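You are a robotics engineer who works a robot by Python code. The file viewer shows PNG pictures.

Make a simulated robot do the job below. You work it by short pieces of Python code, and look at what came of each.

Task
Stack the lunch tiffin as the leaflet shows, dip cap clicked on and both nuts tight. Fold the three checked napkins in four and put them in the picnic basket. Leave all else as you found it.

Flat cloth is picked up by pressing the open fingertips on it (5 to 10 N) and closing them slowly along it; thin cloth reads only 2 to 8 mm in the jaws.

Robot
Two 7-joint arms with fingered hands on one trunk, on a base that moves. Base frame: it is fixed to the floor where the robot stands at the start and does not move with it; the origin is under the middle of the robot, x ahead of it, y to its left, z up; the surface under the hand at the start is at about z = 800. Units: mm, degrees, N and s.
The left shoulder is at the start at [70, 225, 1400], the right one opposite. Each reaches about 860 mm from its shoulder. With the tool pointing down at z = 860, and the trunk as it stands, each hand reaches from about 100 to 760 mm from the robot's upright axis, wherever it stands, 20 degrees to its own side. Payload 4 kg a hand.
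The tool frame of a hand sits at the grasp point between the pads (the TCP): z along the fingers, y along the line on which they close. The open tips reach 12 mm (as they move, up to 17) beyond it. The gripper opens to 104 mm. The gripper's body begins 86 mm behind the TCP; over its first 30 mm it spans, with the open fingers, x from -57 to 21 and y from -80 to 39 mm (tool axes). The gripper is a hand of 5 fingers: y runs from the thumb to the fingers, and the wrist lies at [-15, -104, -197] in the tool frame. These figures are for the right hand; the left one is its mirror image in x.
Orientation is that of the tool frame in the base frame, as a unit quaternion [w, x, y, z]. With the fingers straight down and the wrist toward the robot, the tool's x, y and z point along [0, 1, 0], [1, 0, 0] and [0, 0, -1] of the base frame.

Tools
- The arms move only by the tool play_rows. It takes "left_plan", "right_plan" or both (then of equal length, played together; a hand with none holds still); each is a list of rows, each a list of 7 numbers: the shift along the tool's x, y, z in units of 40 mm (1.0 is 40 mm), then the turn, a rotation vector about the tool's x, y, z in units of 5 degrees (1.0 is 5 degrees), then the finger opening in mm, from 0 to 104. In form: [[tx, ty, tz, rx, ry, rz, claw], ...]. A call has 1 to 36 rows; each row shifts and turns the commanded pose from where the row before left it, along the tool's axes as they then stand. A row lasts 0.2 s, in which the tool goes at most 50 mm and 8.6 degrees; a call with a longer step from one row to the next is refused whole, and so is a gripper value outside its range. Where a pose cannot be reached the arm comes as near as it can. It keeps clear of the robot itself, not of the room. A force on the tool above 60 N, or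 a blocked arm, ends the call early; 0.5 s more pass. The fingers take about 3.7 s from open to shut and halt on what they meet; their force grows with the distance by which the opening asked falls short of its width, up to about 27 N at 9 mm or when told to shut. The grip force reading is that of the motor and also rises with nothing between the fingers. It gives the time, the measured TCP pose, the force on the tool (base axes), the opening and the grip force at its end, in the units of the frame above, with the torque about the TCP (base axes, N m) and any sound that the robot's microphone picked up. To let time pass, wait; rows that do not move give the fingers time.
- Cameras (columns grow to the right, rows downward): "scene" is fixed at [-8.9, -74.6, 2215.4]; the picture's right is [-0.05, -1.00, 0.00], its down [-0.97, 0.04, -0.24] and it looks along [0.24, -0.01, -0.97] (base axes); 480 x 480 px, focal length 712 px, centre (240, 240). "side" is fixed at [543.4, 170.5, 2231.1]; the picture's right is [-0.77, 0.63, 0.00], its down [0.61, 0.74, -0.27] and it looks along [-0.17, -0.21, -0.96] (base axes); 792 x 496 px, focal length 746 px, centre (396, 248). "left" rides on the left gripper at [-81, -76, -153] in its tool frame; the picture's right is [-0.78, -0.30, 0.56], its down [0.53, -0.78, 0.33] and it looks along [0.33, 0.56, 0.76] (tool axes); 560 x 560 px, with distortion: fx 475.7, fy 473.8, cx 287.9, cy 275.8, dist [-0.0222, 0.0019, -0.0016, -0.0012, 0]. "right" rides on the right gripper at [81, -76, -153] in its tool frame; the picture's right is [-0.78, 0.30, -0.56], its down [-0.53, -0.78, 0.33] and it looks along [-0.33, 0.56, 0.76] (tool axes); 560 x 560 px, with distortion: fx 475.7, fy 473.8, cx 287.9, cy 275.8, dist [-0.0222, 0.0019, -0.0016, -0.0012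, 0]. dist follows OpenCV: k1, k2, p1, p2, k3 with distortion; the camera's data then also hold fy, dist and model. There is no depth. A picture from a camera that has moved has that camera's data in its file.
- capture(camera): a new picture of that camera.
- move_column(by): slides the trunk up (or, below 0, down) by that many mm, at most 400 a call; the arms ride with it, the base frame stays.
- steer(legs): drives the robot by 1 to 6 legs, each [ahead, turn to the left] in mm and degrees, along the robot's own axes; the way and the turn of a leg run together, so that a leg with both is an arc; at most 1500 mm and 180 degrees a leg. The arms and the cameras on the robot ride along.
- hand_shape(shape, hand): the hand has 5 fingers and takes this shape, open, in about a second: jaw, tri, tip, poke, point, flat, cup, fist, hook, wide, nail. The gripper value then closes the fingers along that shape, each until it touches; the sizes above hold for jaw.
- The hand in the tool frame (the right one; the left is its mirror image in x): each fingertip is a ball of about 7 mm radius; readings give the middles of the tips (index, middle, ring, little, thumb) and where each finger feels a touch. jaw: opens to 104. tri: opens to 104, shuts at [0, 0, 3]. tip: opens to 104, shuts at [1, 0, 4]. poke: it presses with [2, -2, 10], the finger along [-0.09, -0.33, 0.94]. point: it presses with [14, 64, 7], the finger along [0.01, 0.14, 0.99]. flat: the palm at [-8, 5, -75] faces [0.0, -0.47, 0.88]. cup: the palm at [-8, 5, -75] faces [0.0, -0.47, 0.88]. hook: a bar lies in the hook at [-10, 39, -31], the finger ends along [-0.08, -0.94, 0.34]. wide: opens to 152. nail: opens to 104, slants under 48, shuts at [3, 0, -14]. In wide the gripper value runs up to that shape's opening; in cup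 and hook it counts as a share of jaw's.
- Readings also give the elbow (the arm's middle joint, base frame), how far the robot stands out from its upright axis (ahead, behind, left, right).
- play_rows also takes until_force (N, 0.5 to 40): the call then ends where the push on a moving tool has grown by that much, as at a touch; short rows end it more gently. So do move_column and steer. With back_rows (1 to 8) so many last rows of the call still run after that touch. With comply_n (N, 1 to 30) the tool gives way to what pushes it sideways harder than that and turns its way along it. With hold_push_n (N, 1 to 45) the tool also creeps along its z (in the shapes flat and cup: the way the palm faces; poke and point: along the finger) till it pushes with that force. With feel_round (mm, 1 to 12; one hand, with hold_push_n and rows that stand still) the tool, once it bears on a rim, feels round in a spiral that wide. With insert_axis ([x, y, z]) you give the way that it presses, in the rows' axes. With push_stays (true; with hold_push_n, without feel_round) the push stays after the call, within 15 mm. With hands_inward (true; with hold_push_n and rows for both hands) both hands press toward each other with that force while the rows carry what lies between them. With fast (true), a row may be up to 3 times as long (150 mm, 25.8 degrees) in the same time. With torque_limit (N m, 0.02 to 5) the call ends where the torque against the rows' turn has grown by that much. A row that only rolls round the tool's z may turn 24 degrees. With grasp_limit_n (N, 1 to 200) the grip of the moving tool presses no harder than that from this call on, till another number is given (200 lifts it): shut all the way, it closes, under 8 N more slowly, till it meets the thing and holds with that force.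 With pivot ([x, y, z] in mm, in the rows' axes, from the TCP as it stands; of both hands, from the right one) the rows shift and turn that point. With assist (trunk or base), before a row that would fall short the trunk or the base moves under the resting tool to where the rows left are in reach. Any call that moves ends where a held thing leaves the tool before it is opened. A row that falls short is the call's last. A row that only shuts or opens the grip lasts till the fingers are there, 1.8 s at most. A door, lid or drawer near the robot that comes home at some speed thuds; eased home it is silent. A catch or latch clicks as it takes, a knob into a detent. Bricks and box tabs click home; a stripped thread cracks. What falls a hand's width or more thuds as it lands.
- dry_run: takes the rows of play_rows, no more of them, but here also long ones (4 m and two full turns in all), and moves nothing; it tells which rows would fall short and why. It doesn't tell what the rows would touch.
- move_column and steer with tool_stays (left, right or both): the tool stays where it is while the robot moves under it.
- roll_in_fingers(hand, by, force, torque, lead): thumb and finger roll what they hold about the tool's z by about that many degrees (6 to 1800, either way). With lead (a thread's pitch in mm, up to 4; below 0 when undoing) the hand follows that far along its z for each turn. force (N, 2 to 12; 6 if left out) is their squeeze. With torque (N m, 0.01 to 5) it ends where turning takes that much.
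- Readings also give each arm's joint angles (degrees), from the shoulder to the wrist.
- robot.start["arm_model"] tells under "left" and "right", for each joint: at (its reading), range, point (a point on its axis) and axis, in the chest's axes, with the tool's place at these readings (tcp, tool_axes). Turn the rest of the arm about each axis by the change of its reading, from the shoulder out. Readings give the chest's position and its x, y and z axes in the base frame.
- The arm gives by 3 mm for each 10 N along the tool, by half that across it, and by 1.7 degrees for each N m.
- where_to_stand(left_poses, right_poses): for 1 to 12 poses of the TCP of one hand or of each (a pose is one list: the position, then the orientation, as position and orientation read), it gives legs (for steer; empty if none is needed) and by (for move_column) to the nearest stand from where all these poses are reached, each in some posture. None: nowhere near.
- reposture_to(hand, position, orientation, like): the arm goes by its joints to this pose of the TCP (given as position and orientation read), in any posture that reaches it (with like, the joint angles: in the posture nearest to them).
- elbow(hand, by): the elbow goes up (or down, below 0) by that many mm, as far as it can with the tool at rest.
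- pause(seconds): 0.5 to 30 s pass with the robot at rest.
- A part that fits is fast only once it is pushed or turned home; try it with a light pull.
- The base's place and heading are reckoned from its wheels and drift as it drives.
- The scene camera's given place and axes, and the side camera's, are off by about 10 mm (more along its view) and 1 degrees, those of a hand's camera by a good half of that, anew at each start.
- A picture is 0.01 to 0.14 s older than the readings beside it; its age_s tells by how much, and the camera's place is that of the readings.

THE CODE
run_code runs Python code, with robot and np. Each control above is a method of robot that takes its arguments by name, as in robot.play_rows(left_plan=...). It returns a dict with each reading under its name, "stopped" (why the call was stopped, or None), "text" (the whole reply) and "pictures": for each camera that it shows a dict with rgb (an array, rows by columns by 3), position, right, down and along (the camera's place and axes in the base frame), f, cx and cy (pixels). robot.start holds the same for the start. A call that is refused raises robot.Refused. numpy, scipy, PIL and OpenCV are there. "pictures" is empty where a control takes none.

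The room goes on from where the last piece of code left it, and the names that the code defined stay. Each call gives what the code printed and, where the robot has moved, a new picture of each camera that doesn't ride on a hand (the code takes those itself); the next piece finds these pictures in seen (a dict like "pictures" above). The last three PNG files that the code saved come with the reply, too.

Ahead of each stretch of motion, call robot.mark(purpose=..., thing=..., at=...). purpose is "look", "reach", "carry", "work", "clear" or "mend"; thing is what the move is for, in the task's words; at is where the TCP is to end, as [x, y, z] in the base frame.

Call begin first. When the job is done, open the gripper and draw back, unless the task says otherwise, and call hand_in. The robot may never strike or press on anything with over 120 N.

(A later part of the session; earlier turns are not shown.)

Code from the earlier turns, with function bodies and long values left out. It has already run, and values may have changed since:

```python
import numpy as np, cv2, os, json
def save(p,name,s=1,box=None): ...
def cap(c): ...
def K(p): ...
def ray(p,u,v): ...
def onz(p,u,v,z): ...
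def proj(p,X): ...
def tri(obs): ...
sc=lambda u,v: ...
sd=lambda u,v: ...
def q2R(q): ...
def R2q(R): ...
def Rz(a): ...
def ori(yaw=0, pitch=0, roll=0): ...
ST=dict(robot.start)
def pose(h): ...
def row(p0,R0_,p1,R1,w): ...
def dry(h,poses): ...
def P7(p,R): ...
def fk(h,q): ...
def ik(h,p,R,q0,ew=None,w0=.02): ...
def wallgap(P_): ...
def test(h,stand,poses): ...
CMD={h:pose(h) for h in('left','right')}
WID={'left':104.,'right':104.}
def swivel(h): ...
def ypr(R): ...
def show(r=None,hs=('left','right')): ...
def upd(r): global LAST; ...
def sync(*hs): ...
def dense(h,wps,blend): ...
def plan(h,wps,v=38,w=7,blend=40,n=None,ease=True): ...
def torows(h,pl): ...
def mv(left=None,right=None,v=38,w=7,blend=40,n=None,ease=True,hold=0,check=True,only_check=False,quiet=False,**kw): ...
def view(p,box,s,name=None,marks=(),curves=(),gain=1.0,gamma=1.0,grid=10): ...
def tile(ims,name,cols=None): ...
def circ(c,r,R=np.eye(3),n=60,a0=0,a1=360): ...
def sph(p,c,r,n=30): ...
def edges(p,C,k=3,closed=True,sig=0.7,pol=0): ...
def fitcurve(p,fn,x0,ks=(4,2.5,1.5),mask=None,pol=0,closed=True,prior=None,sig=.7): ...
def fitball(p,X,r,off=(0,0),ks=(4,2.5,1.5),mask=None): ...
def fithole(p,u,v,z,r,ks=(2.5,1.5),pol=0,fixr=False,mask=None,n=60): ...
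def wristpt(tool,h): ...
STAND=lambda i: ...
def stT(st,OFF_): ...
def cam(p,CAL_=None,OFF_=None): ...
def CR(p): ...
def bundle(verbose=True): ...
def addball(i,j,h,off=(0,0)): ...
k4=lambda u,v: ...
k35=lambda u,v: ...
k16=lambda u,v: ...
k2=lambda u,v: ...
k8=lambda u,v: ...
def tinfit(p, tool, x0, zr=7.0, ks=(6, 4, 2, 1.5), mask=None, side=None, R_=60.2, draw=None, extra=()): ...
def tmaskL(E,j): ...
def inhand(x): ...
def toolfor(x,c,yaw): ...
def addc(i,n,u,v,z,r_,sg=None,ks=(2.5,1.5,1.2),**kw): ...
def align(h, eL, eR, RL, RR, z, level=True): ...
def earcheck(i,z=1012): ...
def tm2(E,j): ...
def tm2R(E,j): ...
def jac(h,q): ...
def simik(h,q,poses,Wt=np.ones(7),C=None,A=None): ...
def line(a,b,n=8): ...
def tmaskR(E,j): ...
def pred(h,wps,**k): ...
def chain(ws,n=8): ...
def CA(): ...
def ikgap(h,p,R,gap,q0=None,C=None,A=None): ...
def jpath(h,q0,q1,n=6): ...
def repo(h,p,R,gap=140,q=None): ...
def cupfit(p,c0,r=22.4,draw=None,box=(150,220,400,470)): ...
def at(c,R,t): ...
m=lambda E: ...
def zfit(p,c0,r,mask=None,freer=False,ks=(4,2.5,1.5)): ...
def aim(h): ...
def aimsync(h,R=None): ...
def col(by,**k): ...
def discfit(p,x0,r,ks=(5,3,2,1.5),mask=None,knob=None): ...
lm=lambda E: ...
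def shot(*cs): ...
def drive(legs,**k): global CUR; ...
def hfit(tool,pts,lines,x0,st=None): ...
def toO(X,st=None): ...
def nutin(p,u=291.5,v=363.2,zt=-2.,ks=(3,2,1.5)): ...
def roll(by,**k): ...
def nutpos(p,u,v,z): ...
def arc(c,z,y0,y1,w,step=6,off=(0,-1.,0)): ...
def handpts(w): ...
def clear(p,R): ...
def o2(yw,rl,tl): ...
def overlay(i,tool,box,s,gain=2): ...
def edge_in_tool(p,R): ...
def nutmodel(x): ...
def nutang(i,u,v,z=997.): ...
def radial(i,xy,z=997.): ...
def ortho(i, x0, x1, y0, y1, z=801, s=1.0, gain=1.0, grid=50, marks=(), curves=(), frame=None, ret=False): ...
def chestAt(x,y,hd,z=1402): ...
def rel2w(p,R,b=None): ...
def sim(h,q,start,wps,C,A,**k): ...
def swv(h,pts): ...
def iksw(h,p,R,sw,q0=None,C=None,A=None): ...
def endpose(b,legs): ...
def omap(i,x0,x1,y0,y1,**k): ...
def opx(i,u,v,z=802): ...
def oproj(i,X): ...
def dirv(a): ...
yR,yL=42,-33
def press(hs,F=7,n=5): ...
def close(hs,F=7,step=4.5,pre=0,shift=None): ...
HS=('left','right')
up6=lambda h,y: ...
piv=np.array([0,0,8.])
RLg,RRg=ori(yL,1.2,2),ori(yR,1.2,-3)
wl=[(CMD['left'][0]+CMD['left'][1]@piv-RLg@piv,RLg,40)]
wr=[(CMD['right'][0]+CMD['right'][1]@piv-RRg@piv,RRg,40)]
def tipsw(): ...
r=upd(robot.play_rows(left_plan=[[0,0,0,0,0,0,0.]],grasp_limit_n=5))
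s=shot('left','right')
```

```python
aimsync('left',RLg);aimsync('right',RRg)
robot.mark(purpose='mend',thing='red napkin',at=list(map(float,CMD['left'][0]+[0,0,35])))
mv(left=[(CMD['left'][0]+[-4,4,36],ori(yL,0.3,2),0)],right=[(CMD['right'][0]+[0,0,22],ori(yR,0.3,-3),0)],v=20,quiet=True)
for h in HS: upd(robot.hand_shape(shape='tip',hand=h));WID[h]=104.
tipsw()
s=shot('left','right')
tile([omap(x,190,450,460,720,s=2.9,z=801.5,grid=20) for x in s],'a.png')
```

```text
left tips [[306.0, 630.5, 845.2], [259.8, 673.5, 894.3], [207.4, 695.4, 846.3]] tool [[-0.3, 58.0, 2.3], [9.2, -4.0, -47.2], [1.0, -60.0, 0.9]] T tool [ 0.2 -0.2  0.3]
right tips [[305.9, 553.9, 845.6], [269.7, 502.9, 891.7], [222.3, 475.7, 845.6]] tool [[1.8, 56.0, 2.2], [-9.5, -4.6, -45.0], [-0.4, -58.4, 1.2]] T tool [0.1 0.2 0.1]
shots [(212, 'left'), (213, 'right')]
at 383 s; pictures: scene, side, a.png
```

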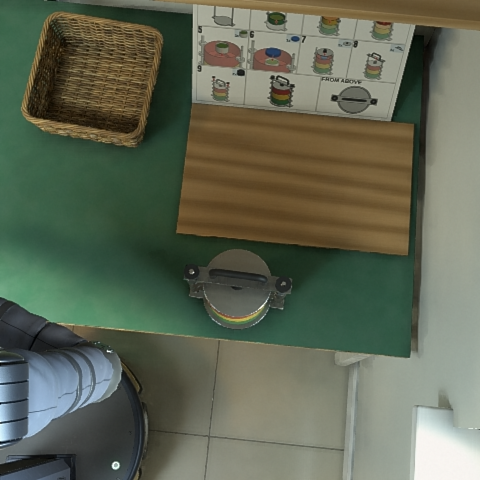

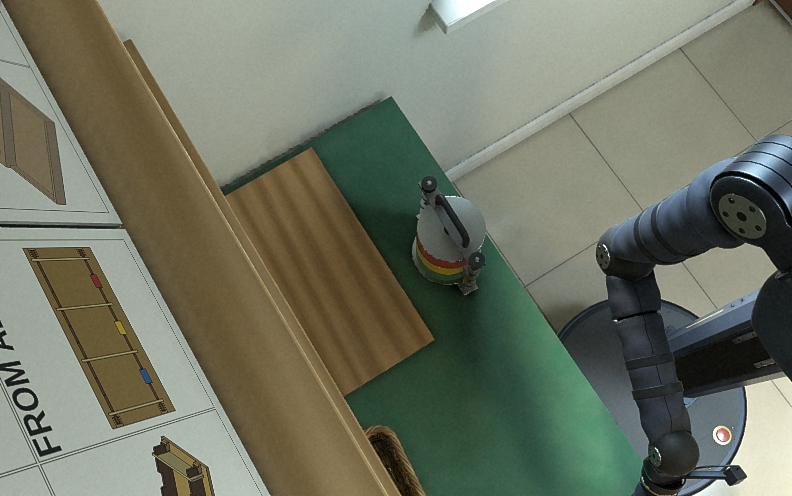

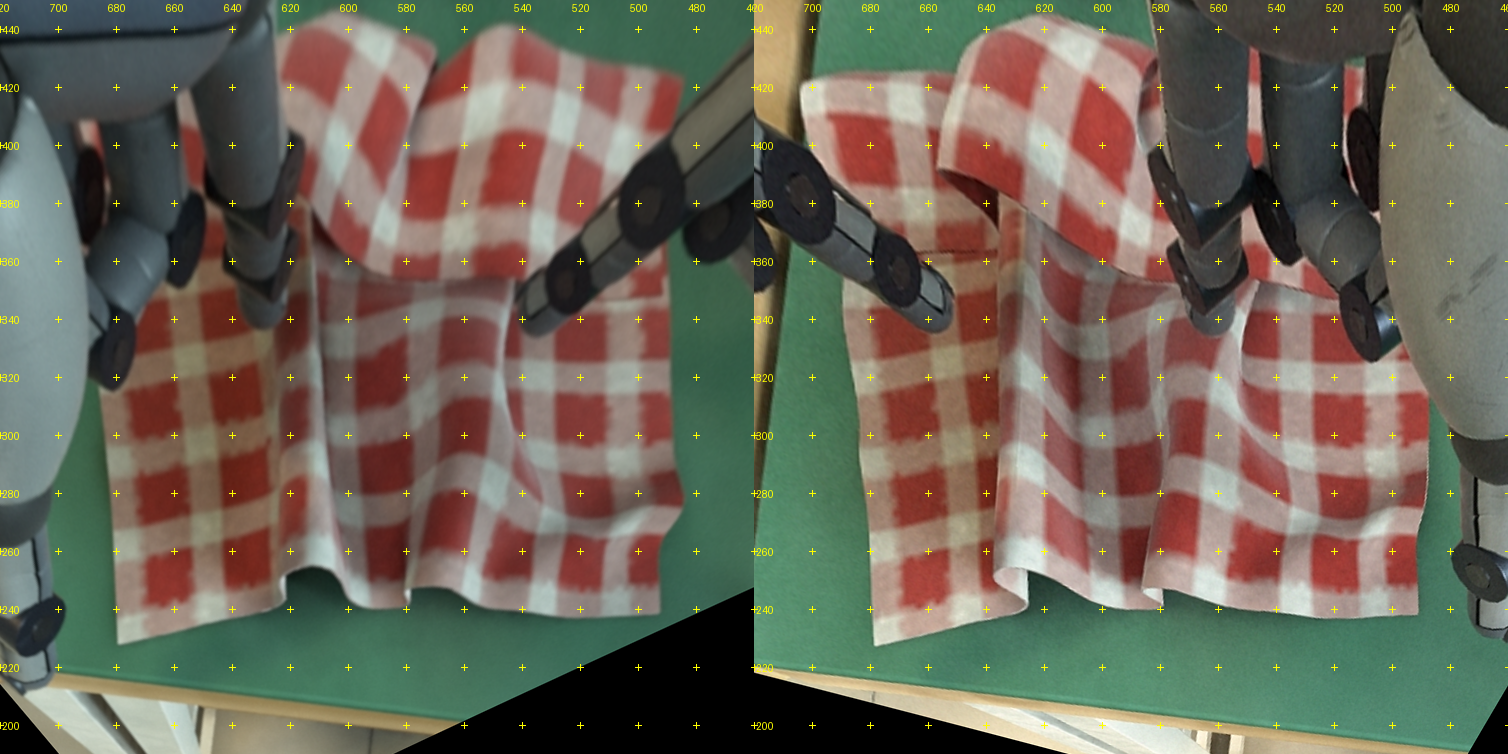

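```python
def tipsw(hs=HS):
    for h in hs:
        tp,tR=pose(h);k=[0,4] if ST[h+'_shape']=='tip' else [0,1,4];print(h,'tips',(tp+np.array(ST[h+'_fingertips'])@tR.T)[k].round(1).tolist(),'tool',np.array(ST[h+'_fingertips'])[k].tolist(),'T tool',(tR.T@np.array(ST[h+'_ft_torque'])).round(2).tolist())
yR=32;RRg=ori(yR,-0.3,-2);gR=np.array([246.5,502,0])+dirv(yR)*32+[0,0,816.5]
robot.mark(purpose='reach',thing='red napkin',at=list(map(float,gR)))
r=mv(right=[(gR+[0,0,14],RRg,52),(gR,RRg,48)],left=[(CMD['left'][0],CMD['left'][1],48)],n=11,quiet=True);tipsw(('right',));print(ST['right_wrist_force'])
robot.mark(purpose='work',thing='red napkin',at=list(map(float,gR-[0,0,4])))
r=press(('right',),12,7);tipsw(('right',))
s=shot('left','right');tile([view(s[0],(250,0,560,200),2.6,grid=20),view(s[1],(180,230,400,490),3.2,grid=20)],'a.png',2)
```

```text
right tips [[298.7, 534.6, 811.9], [247.4, 504.0, 813.1]] tool [[-0.3, 29.4, 3.4], [0.7, -30.3, 2.6]] T tool [0.03, -0.18, 0.13]
[-0.6, 1.4, -0.3]
stopped: None | t 387.4 | {'left_mean force': [0.41, 1.46, 1.27], 'right_mean force': [-0.45, -1.19, 10.34], 'right_touch': [[3.1, 32.4, 12.4], None, None, None, None], "right joints allow a turn about the tool's z of": [30.0, -140.0], 'stops so far': 1}
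right [274.4 519.4 812. ] ypr [31.8  0.1 -2. ] dcmd [ 0.8  0.4 -4.5] F [-0.4, -3.3, 14.1] T [-0.11, 0.22, -0.14] w 48.3 g 0.1 elbow [35.0, 190.0, 1073.0] gap 603 sw 10 q [2.4, 7.2, -58.6, 86.6, -12.8, -48.6, 35.1]
base [-61.2, 444.3, -0.0] chest [-61.2, 438.5, 1401.4]
right tips [[299.5, 534.8, 808.6], [245.9, 502.3, 809.1]] tool [[-0.3, 29.4, 3.4], [0.4, -33.3, 2.9]] T tool [0.24, 0.02, 0.15]
shots [(214, 'left'), (215, 'right')]
at 387 s; pictures: scene, side, a.png
```

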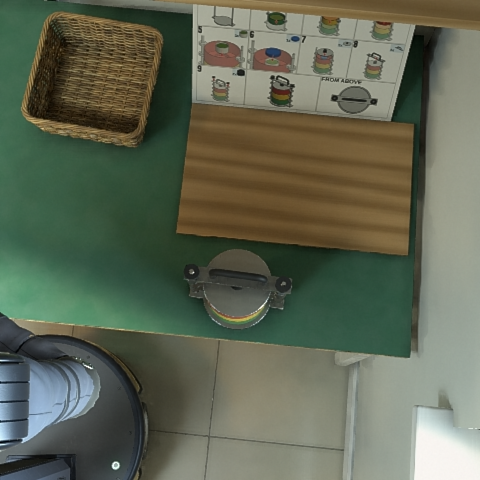

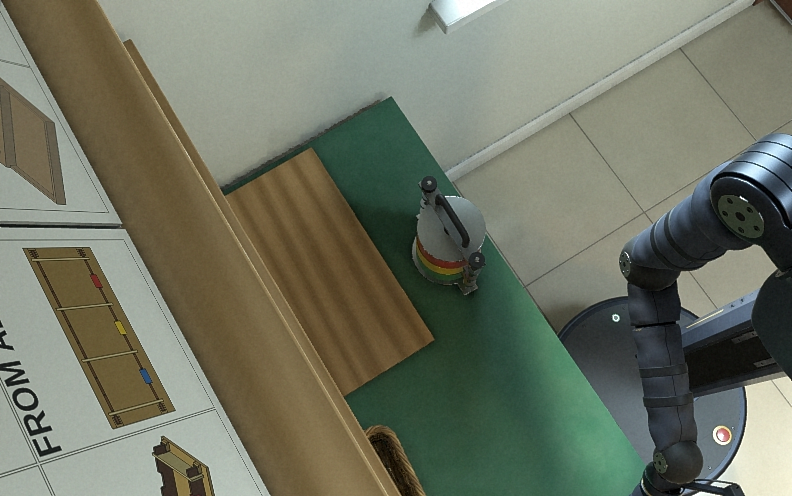

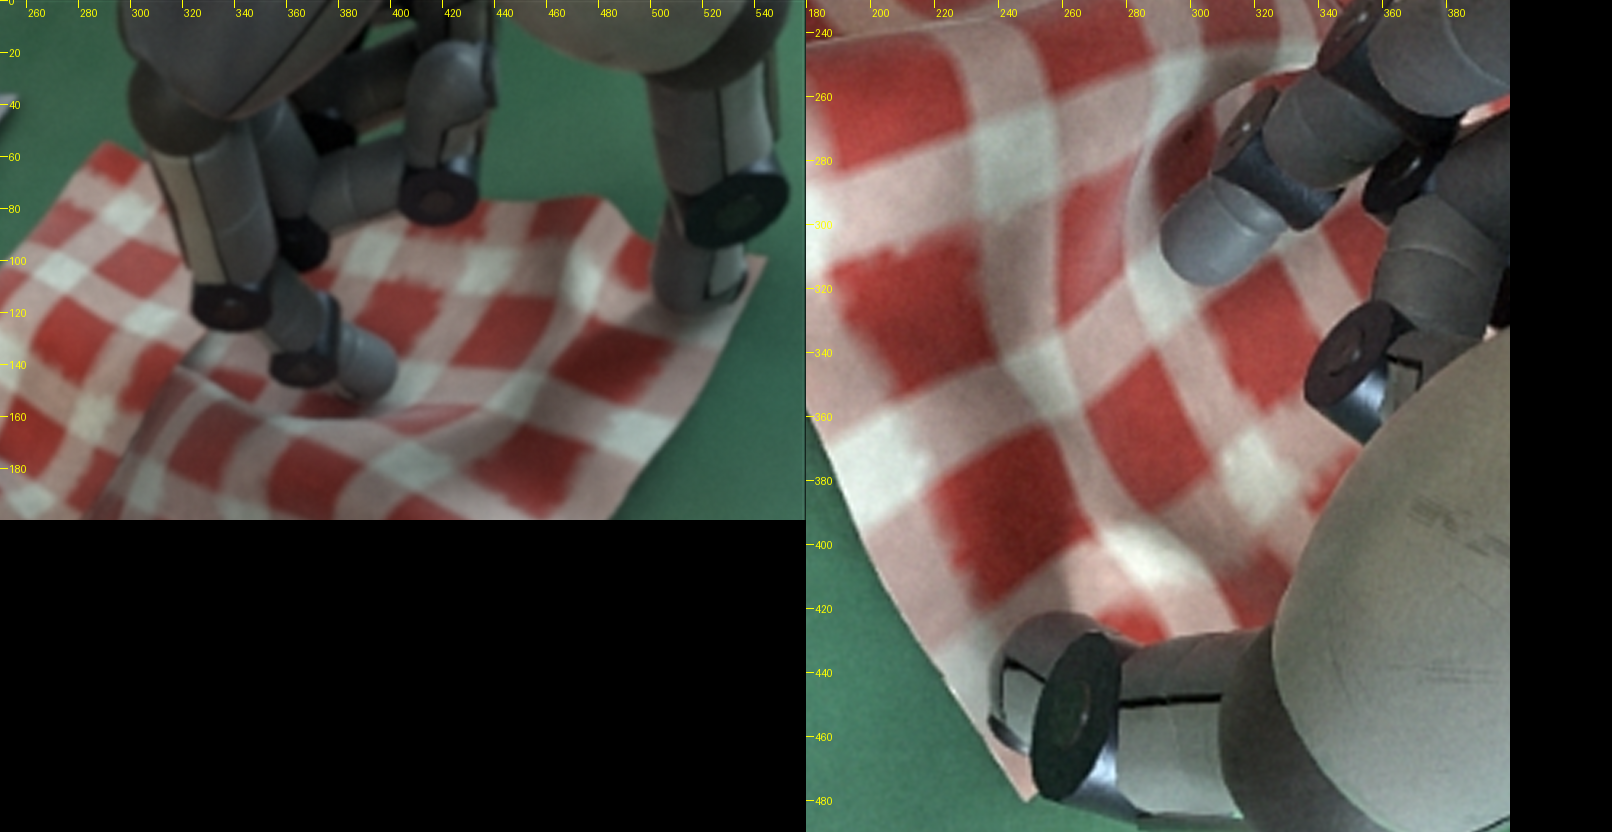

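```python
r=upd(robot.play_rows(right_plan=[[0,0,0,0,0,0,0.]],grasp_limit_n=7));WID['right']=0.;show(r,('right',));tipsw(('right',))
s=shot('left','right');tile([view(s[0],(250,0,560,200),2.6,grid=20),view(s[1],(180,230,400,490),3.2,grid=20)],'a.png',2)
```

```text
stopped: None | t 390.9 | {'left_mean force': [0.44, 1.63, 0.93], 'right_mean force': [3.5, 0.32, 11.3], "right joints allow a turn about the tool's z of": [30.0, -140.0], 'stops so far': 1}
right [271.5 519.8 811.4] ypr [31.8 -0.8 -2.1] dcmd [-2.1  0.8 -5.1] F [-3.9, -1.7, 12.1] T [-0.32, 0.5, -0.1] w 7.2 g 7.0 elbow [36.0, 191.0, 1073.0] gap 605 sw 10 q [2.6, 7.1, -58.8, 86.6, -12.0, -49.4, 34.7]
base [-61.4, 444.3, -0.0] chest [-61.7, 438.6, 1401.4]
right tips [[261.0, 518.2, 813.1], [249.0, 504.2, 808.8]] tool [[4.2, -9.8, -1.4], [-1.5, -27.3, 2.9]] T tool [0.59, -0.01, 0.12]
shots [(216, 'left'), (217, 'right')]
at 391 s; pictures: scene, side, a.png
```

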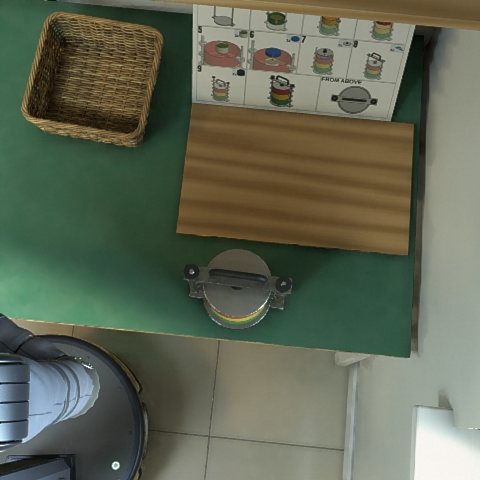

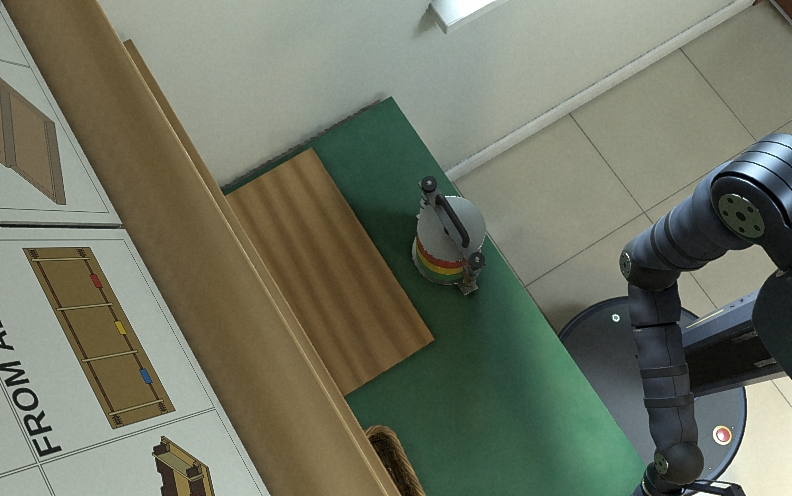

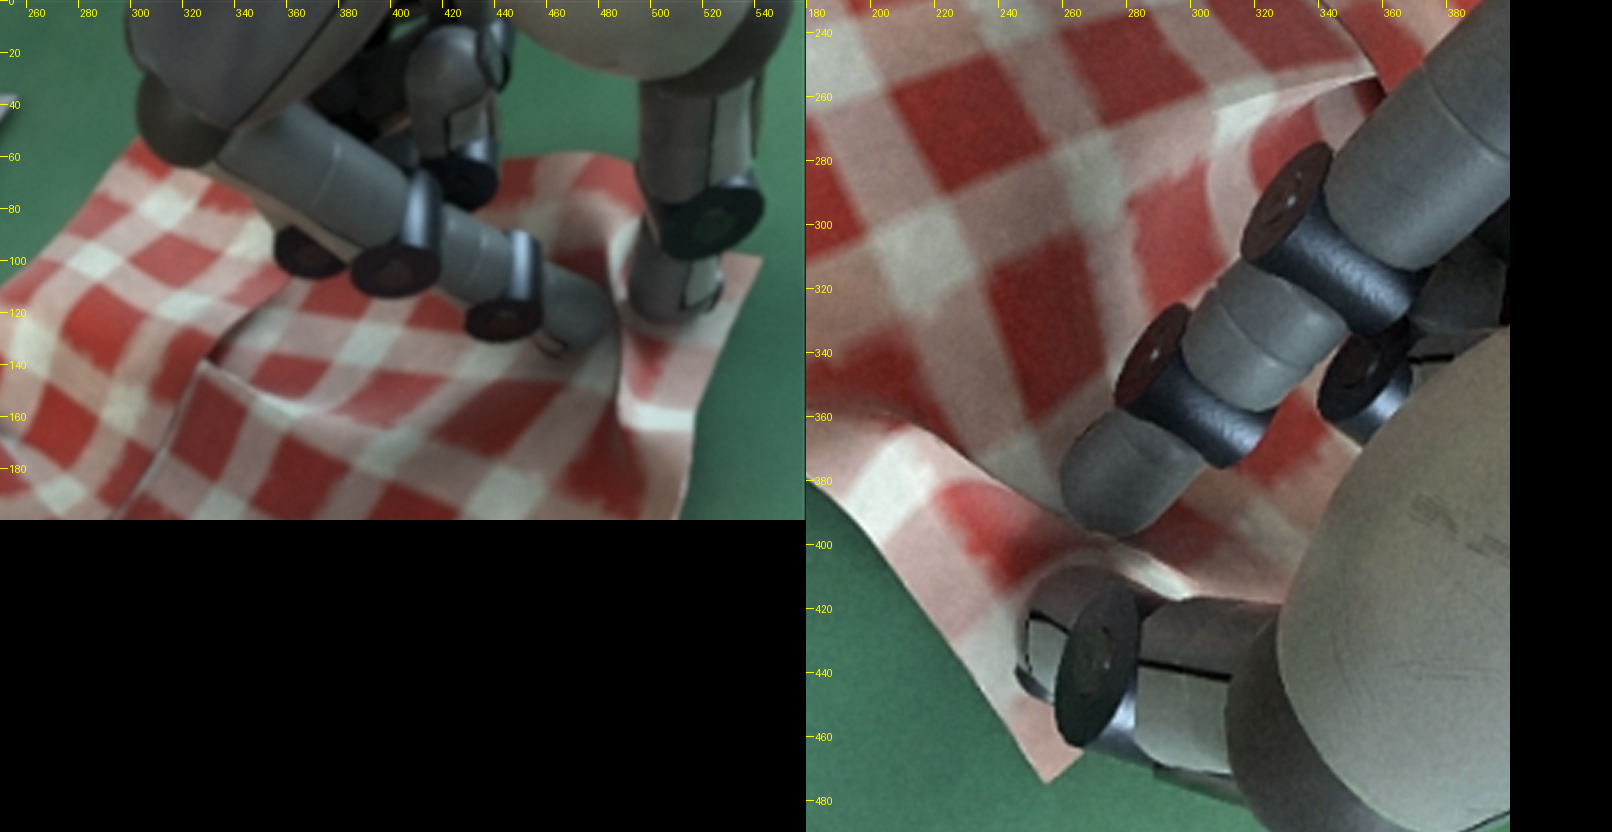

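```python
r=upd(robot.play_rows(right_plan=[[0,0,0,0,0,0,0.]],grasp_limit_n=14));show(r,('right',));tipsw(('right',))
s=shot('left','right');ims=[view(s[0],(300,0,560,200),2.6,grid=20),view(s[1],(180,300,400,490),2.8,grid=20)]
aimsync('right',RRg);print(CMD['right'][0])
robot.mark(purpose='carry',thing='red napkin',at=list(map(float,CMD['right'][0]+[0,0,32])))
r=mv(right=[(CMD['right'][0]+[0,0,32],RRg,0)],v=8);tipsw(('right',))
s=shot('left','right');tile(ims+[view(s[0],(300,0,560,200),2.6,grid=20),view(s[1],(180,300,400,490),2.8,grid=20)],'a.png',2)
```

```text
stopped: None | t 392.0 | {'left_mean force': [0.91, 1.01, 0.75], 'right_mean force': [-5.99, -3.33, 11.74], 'right_touch': [None, None, None, None, [2.2, -28.6, 11.0]], "right joints allow a turn about the tool's z of": [30.0, -140.0], 'stops so far': 1}
right [270.2 519.5 811.1] ypr [31.8 -1.  -2.1] dcmd [-3.4  0.5 -5.4] F [-6.5, -3.5, 12.0] T [-0.24, 0.41, -0.09] w 2.1 g 14.1 elbow [36.0, 190.0, 1073.0] gap 604 sw 10 q [2.6, 7.1, -58.8, 86.6, -11.8, -49.6, 34.6]
base [-61.2, 444.3, -0.0] chest [-62.1, 438.4, 1401.4]
right tips [[257.4, 517.4, 813.5], [249.9, 506.0, 808.5]] tool [[5.0, -12.0, -2.0], [-0.9, -24.3, 3.0]] T tool [0.47, 0.01, 0.11]
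shots [(218, 'left'), (219, 'right')]
[273.  518.9 805.6]
stopped: None | t 393.6 | {"right joints allow a turn about the tool's z of": [30.0, -160.0], 'stops so far': 1}
right [273.5 519.7 838.6] ypr [31.8 -0.3 -1.9] dcmd [0.5 0.8 1. ] F [0.1, 0.6, -2.6] T [0.04, -0.14, -0.03] w 0.0 g 14.3 elbow [34.0, 185.0, 1073.0] gap 598 sw 10 q [2.2, 8.1, -58.4, 92.5, -11.3, -53.7, 33.3]
base [-61.2, 444.3, -0.0] chest [-59.9, 439.5, 1401.4]
right tips [[263.0, 517.5, 840.2], [256.9, 506.7, 835.0]] tool [[3.7, -10.1, -1.4], [-2.4, -20.9, 3.6]] T tool [-0.14, -0.04, 0.03]
shots [(220, 'left'), (221, 'right')]
at 394 s; pictures: scene, side, a.png
```

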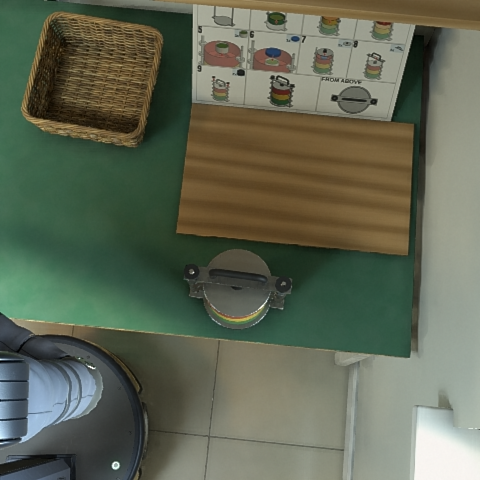

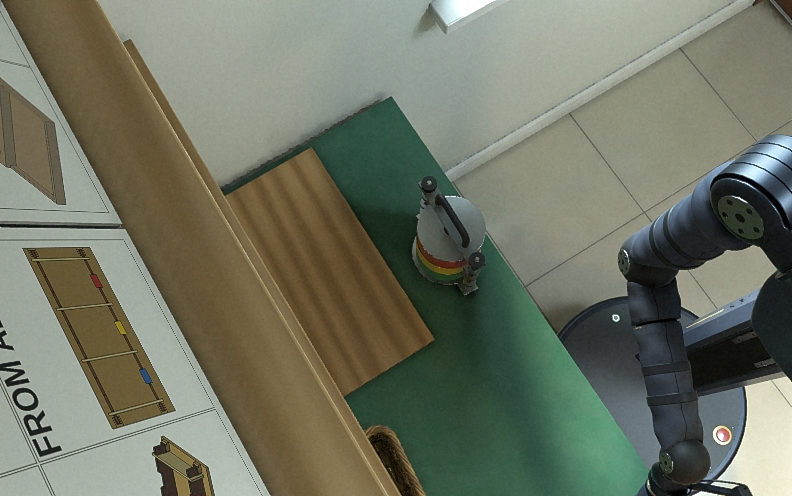

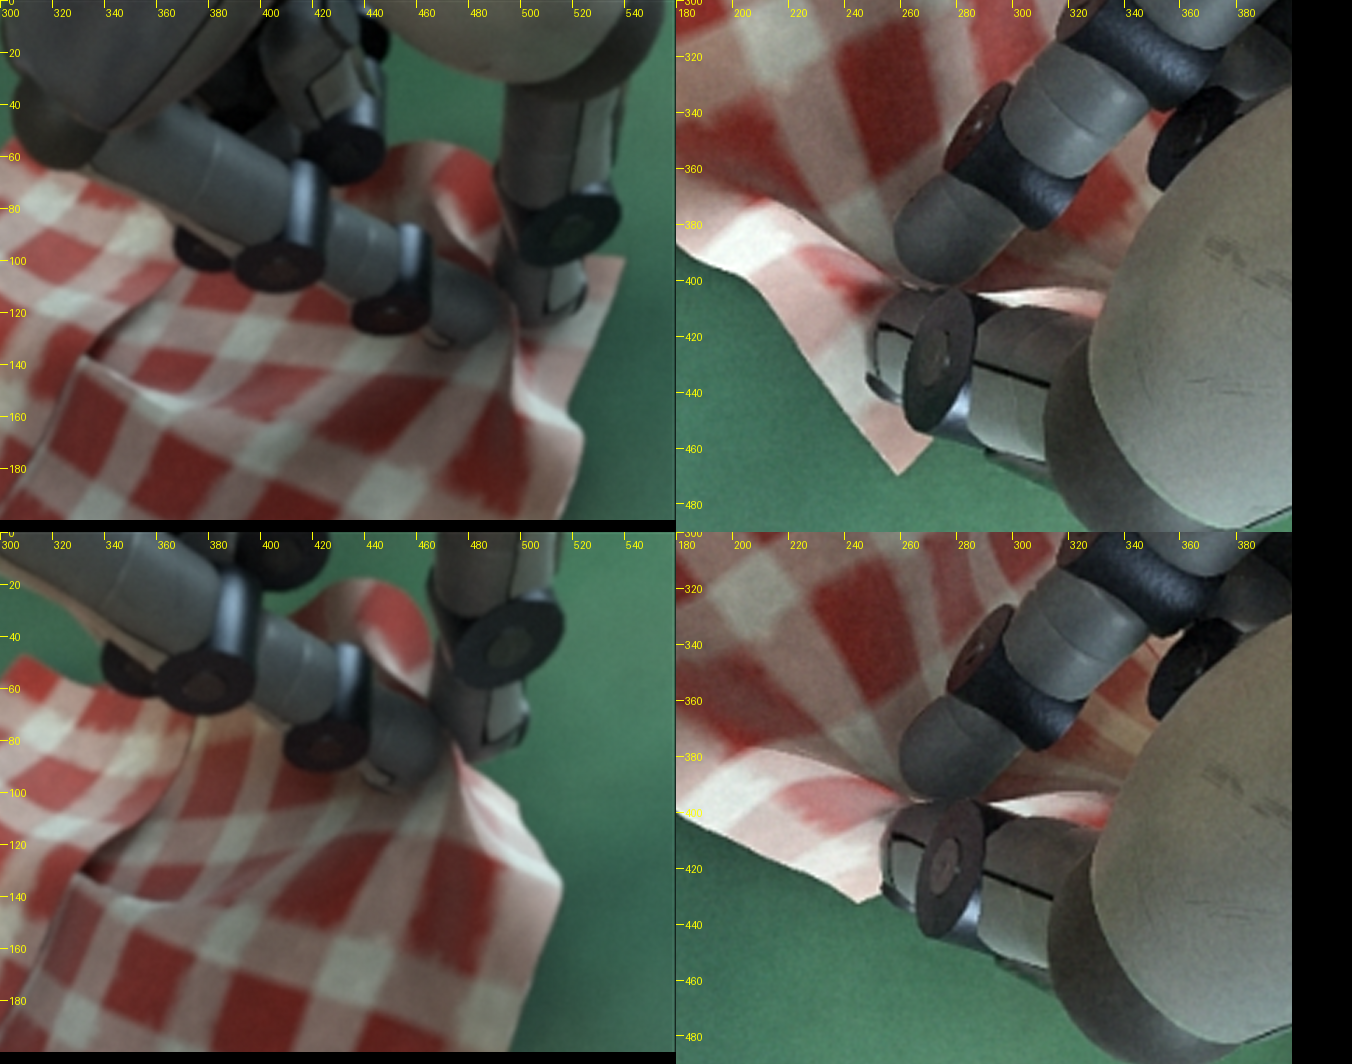

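```python
s=shot('left');cL=opx(s,*oproj(s,[228,679.5,801.5])[0],801.5)
im0=omap(s,200,330,600,720,s=4,z=801.5,grid=20,marks=[cL])
yL=-31;RLg=ori(yL,-0.3,2);gL=np.array([238.5,671.5,0])+dirv(yL)*33+[0,0,816.5]
robot.mark(purpose='reach',thing='red napkin',at=list(map(float,gL)))
r=mv(left=[(gL+[0,0,12],RLg,50),(gL,RLg,50)],v=12,quiet=True);tipsw(('left',));print(ST['left_wrist_force'])
robot.mark(purpose='work',thing='red napkin',at=list(map(float,gL-[0,0,4])))
r=press(('left',),9,7);tipsw(('left',))
s=shot('left','right');tile([im0,view(s[0],(180,230,400,490),2.4,grid=20),view(s[1],(0,0,310,260),1.8,grid=20)],'a.png',3)
```

```text
shots [(222, 'left')]
left tips [[293.7, 637.9, 811.6], [238.3, 671.8, 813.8]] tool [[-0.4, 31.2, 4.0], [0.0, -33.8, 2.5]] T tool [0.28, -0.18, 0.18]
[1.9, 0.4, 1.6]
stopped: None | t 400.0 | {'left_mean force': [0.26, 0.89, 5.74], 'right_mean force': [0.17, 0.55, -2.59], "left joints allow a turn about the tool's z of": [250.0, -30.0], 'stops so far': 1}
left [268.  654.6 812. ] ypr [-30.9  -0.3   1.8] dcmd [ 1.2  0.1 -4.5] F [-0.5, 1.3, 7.9] T [0.04, 0.02, -0.06] w 50.2 g 0.0 elbow [-103.0, 759.0, 1105.0] gap 1149 sw 32 q [-24.4, 16.9, -4.1, 101.5, 36.3, -43.9, -34.8]
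base [-61.2, 444.3, -0.0] chest [-60.5, 439.3, 1401.4]
left tips [[294.5, 638.1, 807.8], [239.0, 671.9, 809.7]] tool [[-0.4, 31.2, 4.0], [0.0, -33.8, 2.5]] T tool [0.04, 0.02, 0.06]
shots [(223, 'left'), (224, 'right')]
at 400 s; pictures: scene, side, a.png
```

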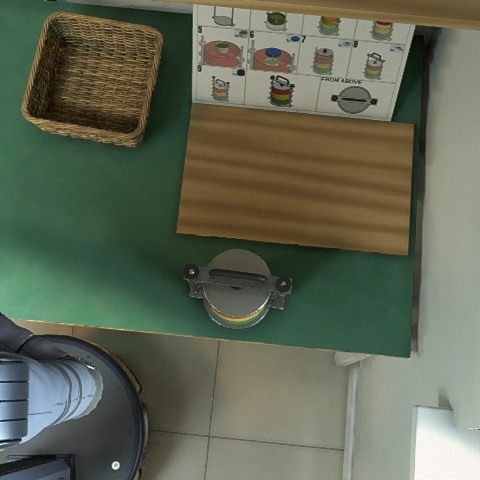

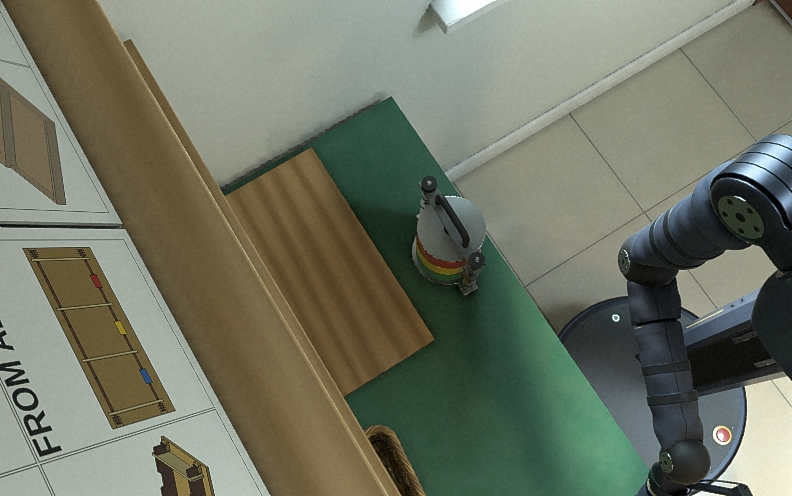

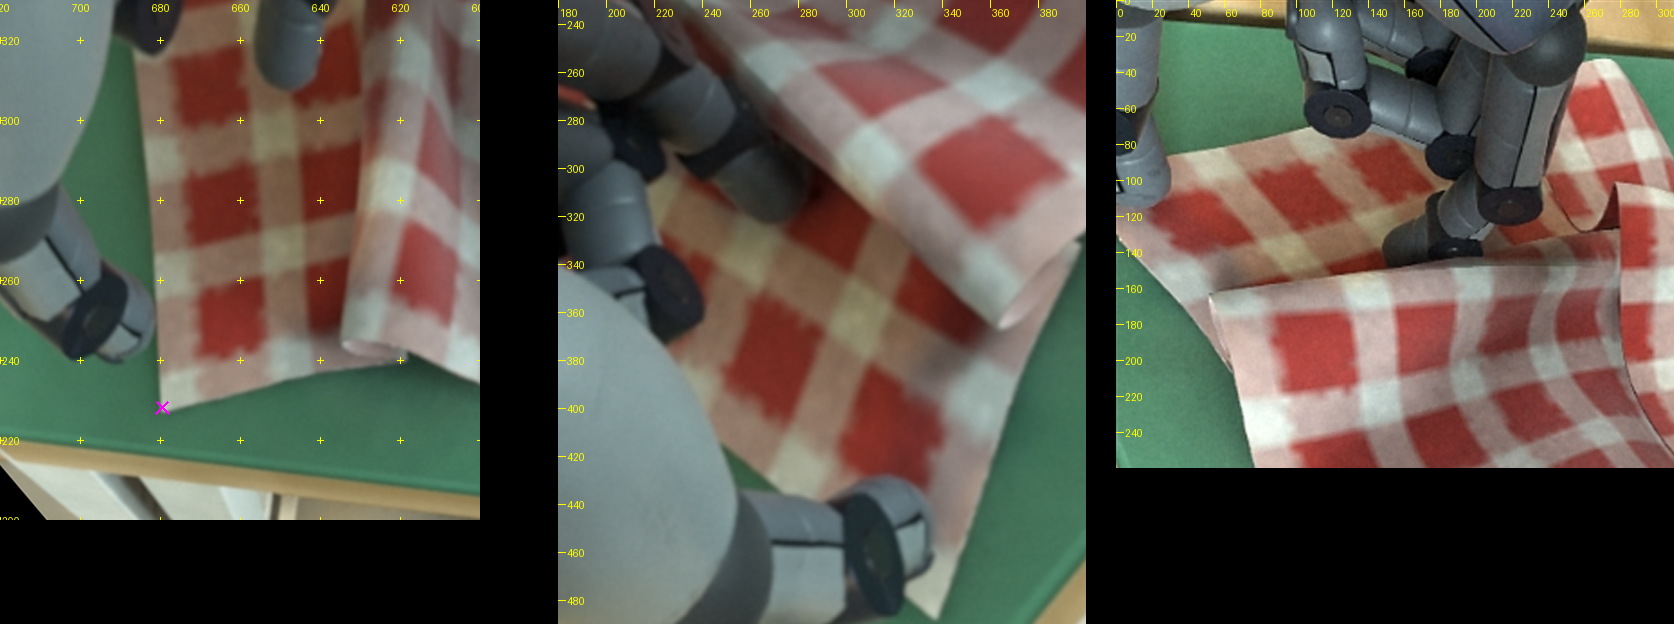

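```python
aimsync('left',RLg);RLg=ori(yL,0.9,2)
r=mv(left=[(CMD['left'][0],RLg,50)],hold=3,check=False,hold_push_n=10);tipsw(('left',))
r=upd(robot.play_rows(left_plan=[[0,0,0,0,0,0,0.]],grasp_limit_n=7.5));WID['left']=0.;show(r,('left',));tipsw(('left',))
s=shot('left','right');tile([view(s[0],(180,230,400,490),3,grid=20),view(s[1],(0,0,310,260),3,grid=20)],'a.png',2)
```

```text
stopped: None | t 404.7 | {'left_mean force': [-0.74, 0.91, 10.13], 'right_mean force': [0.16, 0.56, -2.58], "left joints allow a turn about the tool's z of": [250.0, -30.0], 'stops so far': 1}
left [268.  654.4 812.3] ypr [-30.8   0.2   1.8] dcmd [0. 0. 0.] F [-0.2, 0.0, 9.9] T [0.26, 0.24, -0.12] w 52.4 g 3.4 elbow [-104.0, 759.0, 1106.0] gap 1149 sw 33 q [-24.7, 17.0, -4.1, 101.5, 36.7, -43.3, -35.0]
base [-61.2, 444.3, -0.0] chest [-60.3, 438.9, 1401.4]
left tips [[296.9, 637.9, 808.9], [238.9, 671.6, 809.7]] tool [[0.7, 33.3, 3.5], [0.0, -33.8, 2.5]] T tool [0.34, 0.1, 0.11]
stopped: stopped in row 1 (left hand): the held thing left the tool; the commanded pose is now the measured one | t 406.2 | {'left_mean force': [-3.53, 2.45, 10.2], 'right_mean force': [0.64, 0.11, -2.15], "left joints allow a turn about the tool's z of": [250.0, -30.0], 'stops so far': 1, 'stopped in row 1 (left hand)': 'the held thing left the tool; the commanded pose is now the measured one'}
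left [266.7 655.2 811.6] ypr [-30.8   0.    2. ] dcmd [-1.3  0.8 -0.7] F [1.3, 0.3, 1.3] T [-0.06, 0.22, -0.28] w 22.0 g 7.5 elbow [-106.0, 760.0, 1107.0] gap 1150 sw 33 q [-25.0, 17.2, -4.0, 101.6, 37.1, -43.1, -35.1]
base [-61.1, 444.3, -0.0] chest [-59.1, 439.4, 1401.2]
left tips [[276.5, 648.9, 808.6], [258.6, 660.5, 810.6]] tool [[-0.3, 11.6, 3.0], [0.4, -9.7, 1.0]] T tool [0.17, -0.16, 0.27]
shots [(225, 'left'), (226, 'right')]
at 406 s; pictures: scene, side, a.png
```

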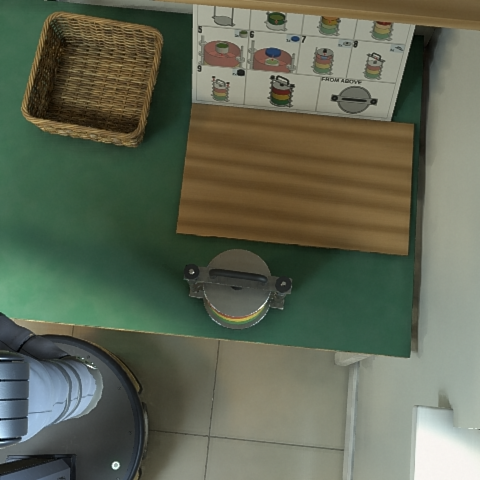

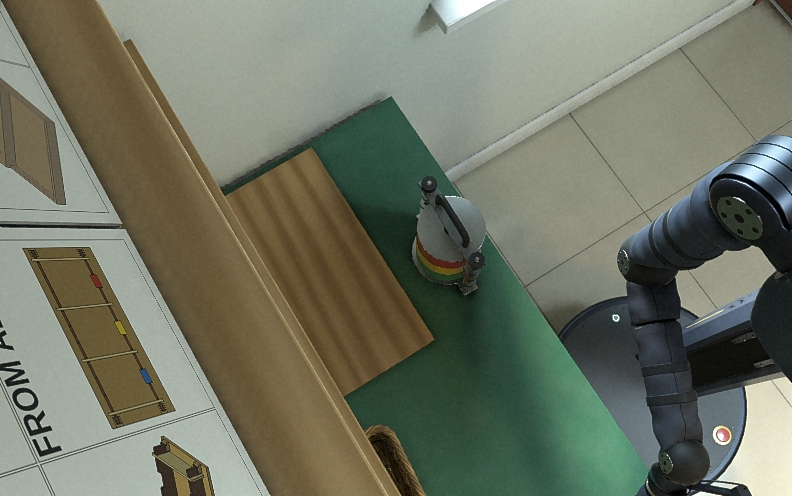

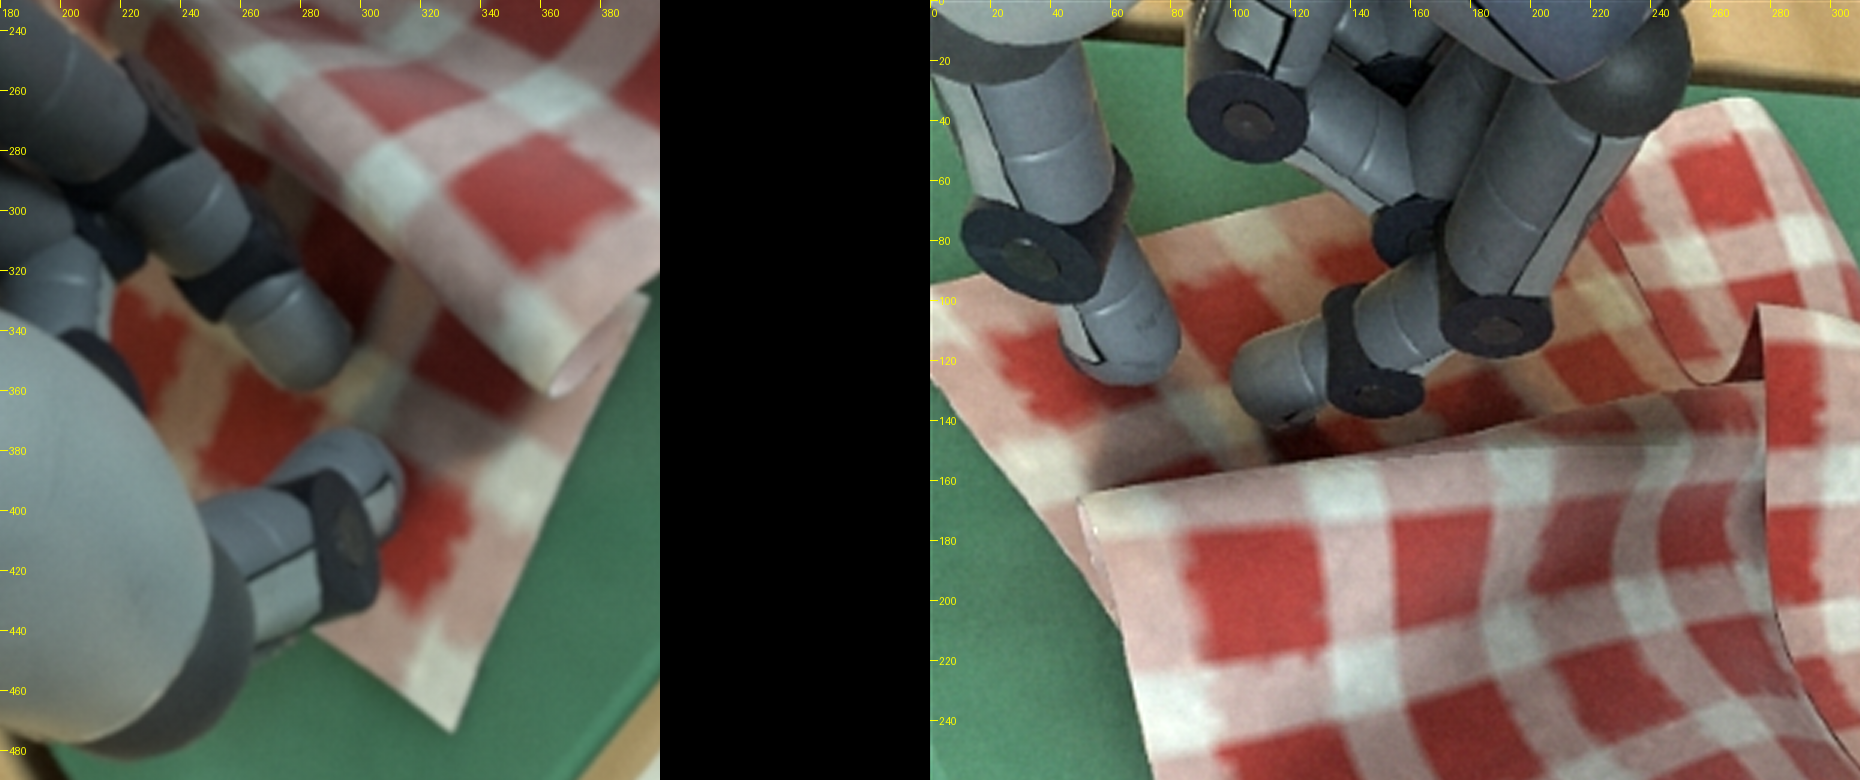

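```python
aimsync('left',RLg);aimsync('right',RRg)
yL=-8;RLg=ori(yL,0.0,2);gL=np.array([244.,665.5,0])+dirv(yL)*33+[0,0,816.5]
robot.mark(purpose='mend',thing='red napkin',at=list(map(float,gL)))
wl=[(CMD['left'][0]*[1,1,0]+[0,0,821],CMD['left'][1],0),(gL+[0,0,7],RLg,50)]
r=mv(left=wl,n=11,hold=2,blend=3,quiet=True,check=False);tipsw(('left',));print(ST['left_wrist_force'])
s=shot('left','right');tp,tR=pose('left');T=(tp+np.array(ST['left_fingertips'])@tR.T)[[0,4]]
tile([omap(s[0],200,330,600,720,s=5,z=801.5,grid=20,marks=T),view(s[1],(0,0,310,260),2.5,grid=20)],'a.png',2)
```

```text
left tips [[308.4, 656.0, 819.2], [244.2, 665.9, 821.1]] tool [[-0.3, 31.8, 4.1], [0.6, -33.2, 2.8]] T tool [0.12, -0.06, 0.29]
[0.4, 0.6, 1.3]
shots [(227, 'left'), (228, 'right')]
at 412 s; pictures: scene, side, a.png
```

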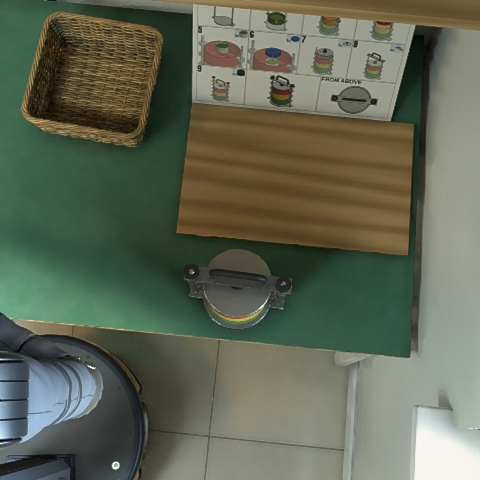

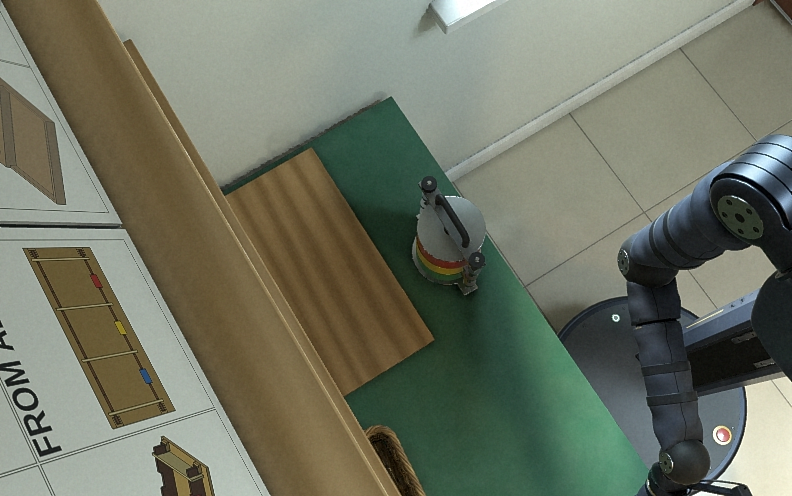

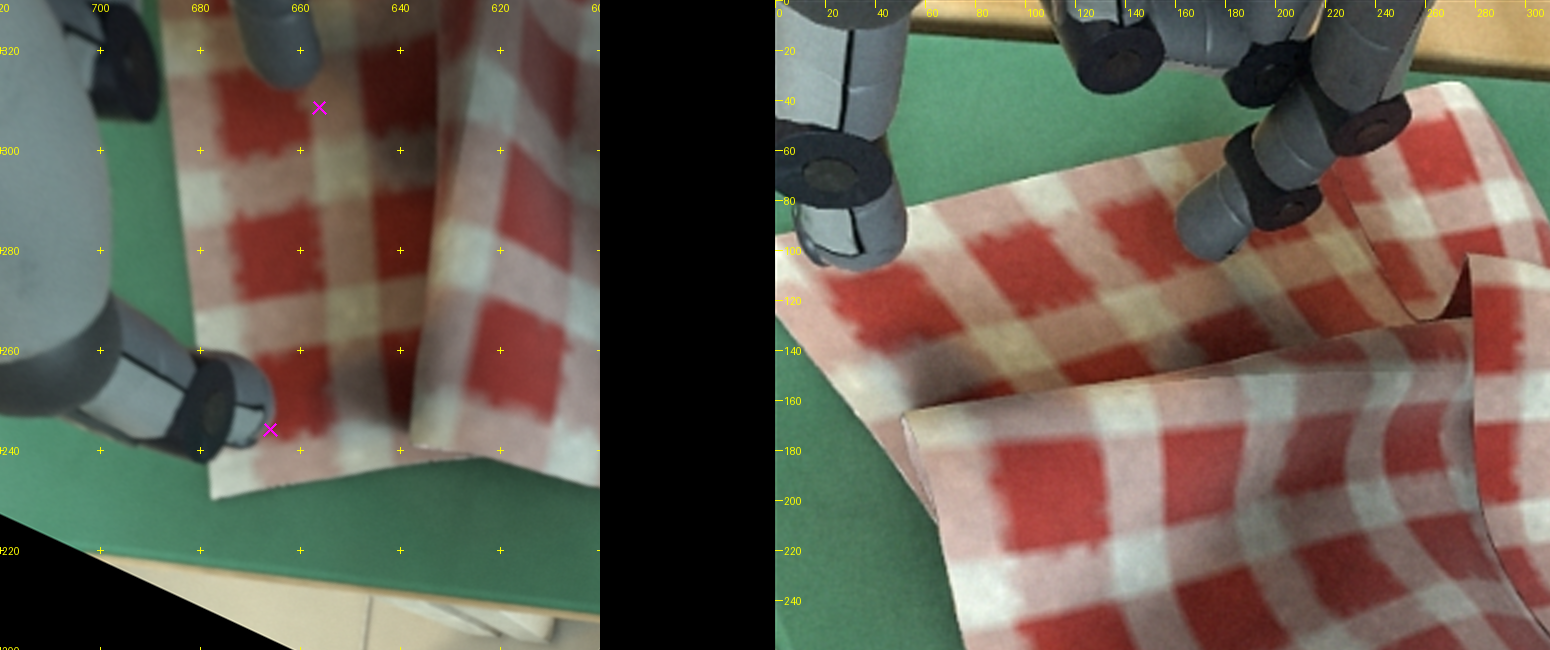

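```python
yL=-1;RLg=ori(yL,0.2,2);gL=np.array([243.,665,0])+dirv(yL)*33+[0,0,815]
robot.mark(purpose='work',thing='red napkin',at=list(map(float,gL-[0,0,3])))
r=mv(left=[(gL,RLg,50)],v=6,w=4,quiet=True);tipsw(('left',));print(ST['left_wrist_force'])
r=press(('left',),14,7);tipsw(('left',))
s=shot('left','right');ims=[view(s[0],(180,230,400,490),2.2,grid=20),view(s[1],(0,0,310,260),2.2,grid=20)]
r=upd(robot.play_rows(left_plan=[[0,0,0,0,0,0,0.]],grasp_limit_n=4.5));WID['left']=0.;show(r,('left',));tipsw(('left',))
s=shot('left','right');tile(ims+[view(s[0],(180,230,400,490),2.2,grid=20),view(s[1],(0,0,310,260),2.2,grid=20)],'a.png',2)
```

```text
left tips [[307.7, 663.4, 811.2], [242.7, 665.1, 813.1]] tool [[-0.3, 31.8, 4.1], [0.6, -33.2, 2.8]] T tool [0.25, 0.09, 0.12]
[-0.8, -0.8, 3.4]
stopped: None | t 415.6 | {'left_mean force': [-0.77, 0.75, 10.74], 'left_touch': [[-2.6, 34.2, 12.0], None, None, None, None], 'right_mean force': [0.52, 0.34, -0.87], "left joints allow a turn about the tool's z of": [280.0, -10.0], 'stops so far': 1}
left [276.9 664.6 811.8] ypr [-0.6 -0.1  1.7] dcmd [ 0.9  0.2 -3.2] F [-1.7, 2.4, 14.5] T [-0.06, 0.27, -0.22] w 50.0 g 0.0 elbow [-121.0, 715.0, 1102.0] gap 1103 sw 17 q [-27.1, 9.1, -3.8, 103.8, 3.7, -39.2, 7.4]
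base [-61.2, 444.3, -0.0] chest [-61.3, 439.1, 1401.4]
left tips [[307.7, 664.0, 807.5], [243.8, 664.7, 808.8]] tool [[-0.1, 30.8, 4.3], [-0.2, -33.1, 3.0]] T tool [0.28, -0.06, 0.21]
shots [(229, 'left'), (230, 'right')]
stopped: None | t 417.8 | {'left_mean force': [1.27, 1.1, 12.69], 'left_touch': [[-2.4, 26.4, 12.1], None, None, None, None], 'right_mean force': [0.52, 0.33, -0.88], "left joints allow a turn about the tool's z of": [280.0, -10.0], 'stops so far': 1}
left [280.3 663.5 811.9] ypr [-0.7  0.4  1.9] dcmd [ 4.3 -0.9 -3.1] F [3.1, 0.7, 11.3] T [-0.15, -0.05, -0.27] w 39.3 g 4.5 elbow [-120.0, 715.0, 1101.9] gap 1103 sw 16 q [-26.9, 9.1, -3.9, 103.7, 3.7, -38.7, 7.4]
base [-61.2, 444.3, -0.0] chest [-59.8, 438.8, 1401.3]
left tips [[305.6, 663.7, 808.3], [251.2, 663.9, 809.7]] tool [[0.6, 25.3, 3.8], [0.1, -29.1, 2.0]] T tool [-0.04, -0.15, 0.27]
shots [(231, 'left'), (232, 'right')]
at 418 s; pictures: scene, side, a.png
```

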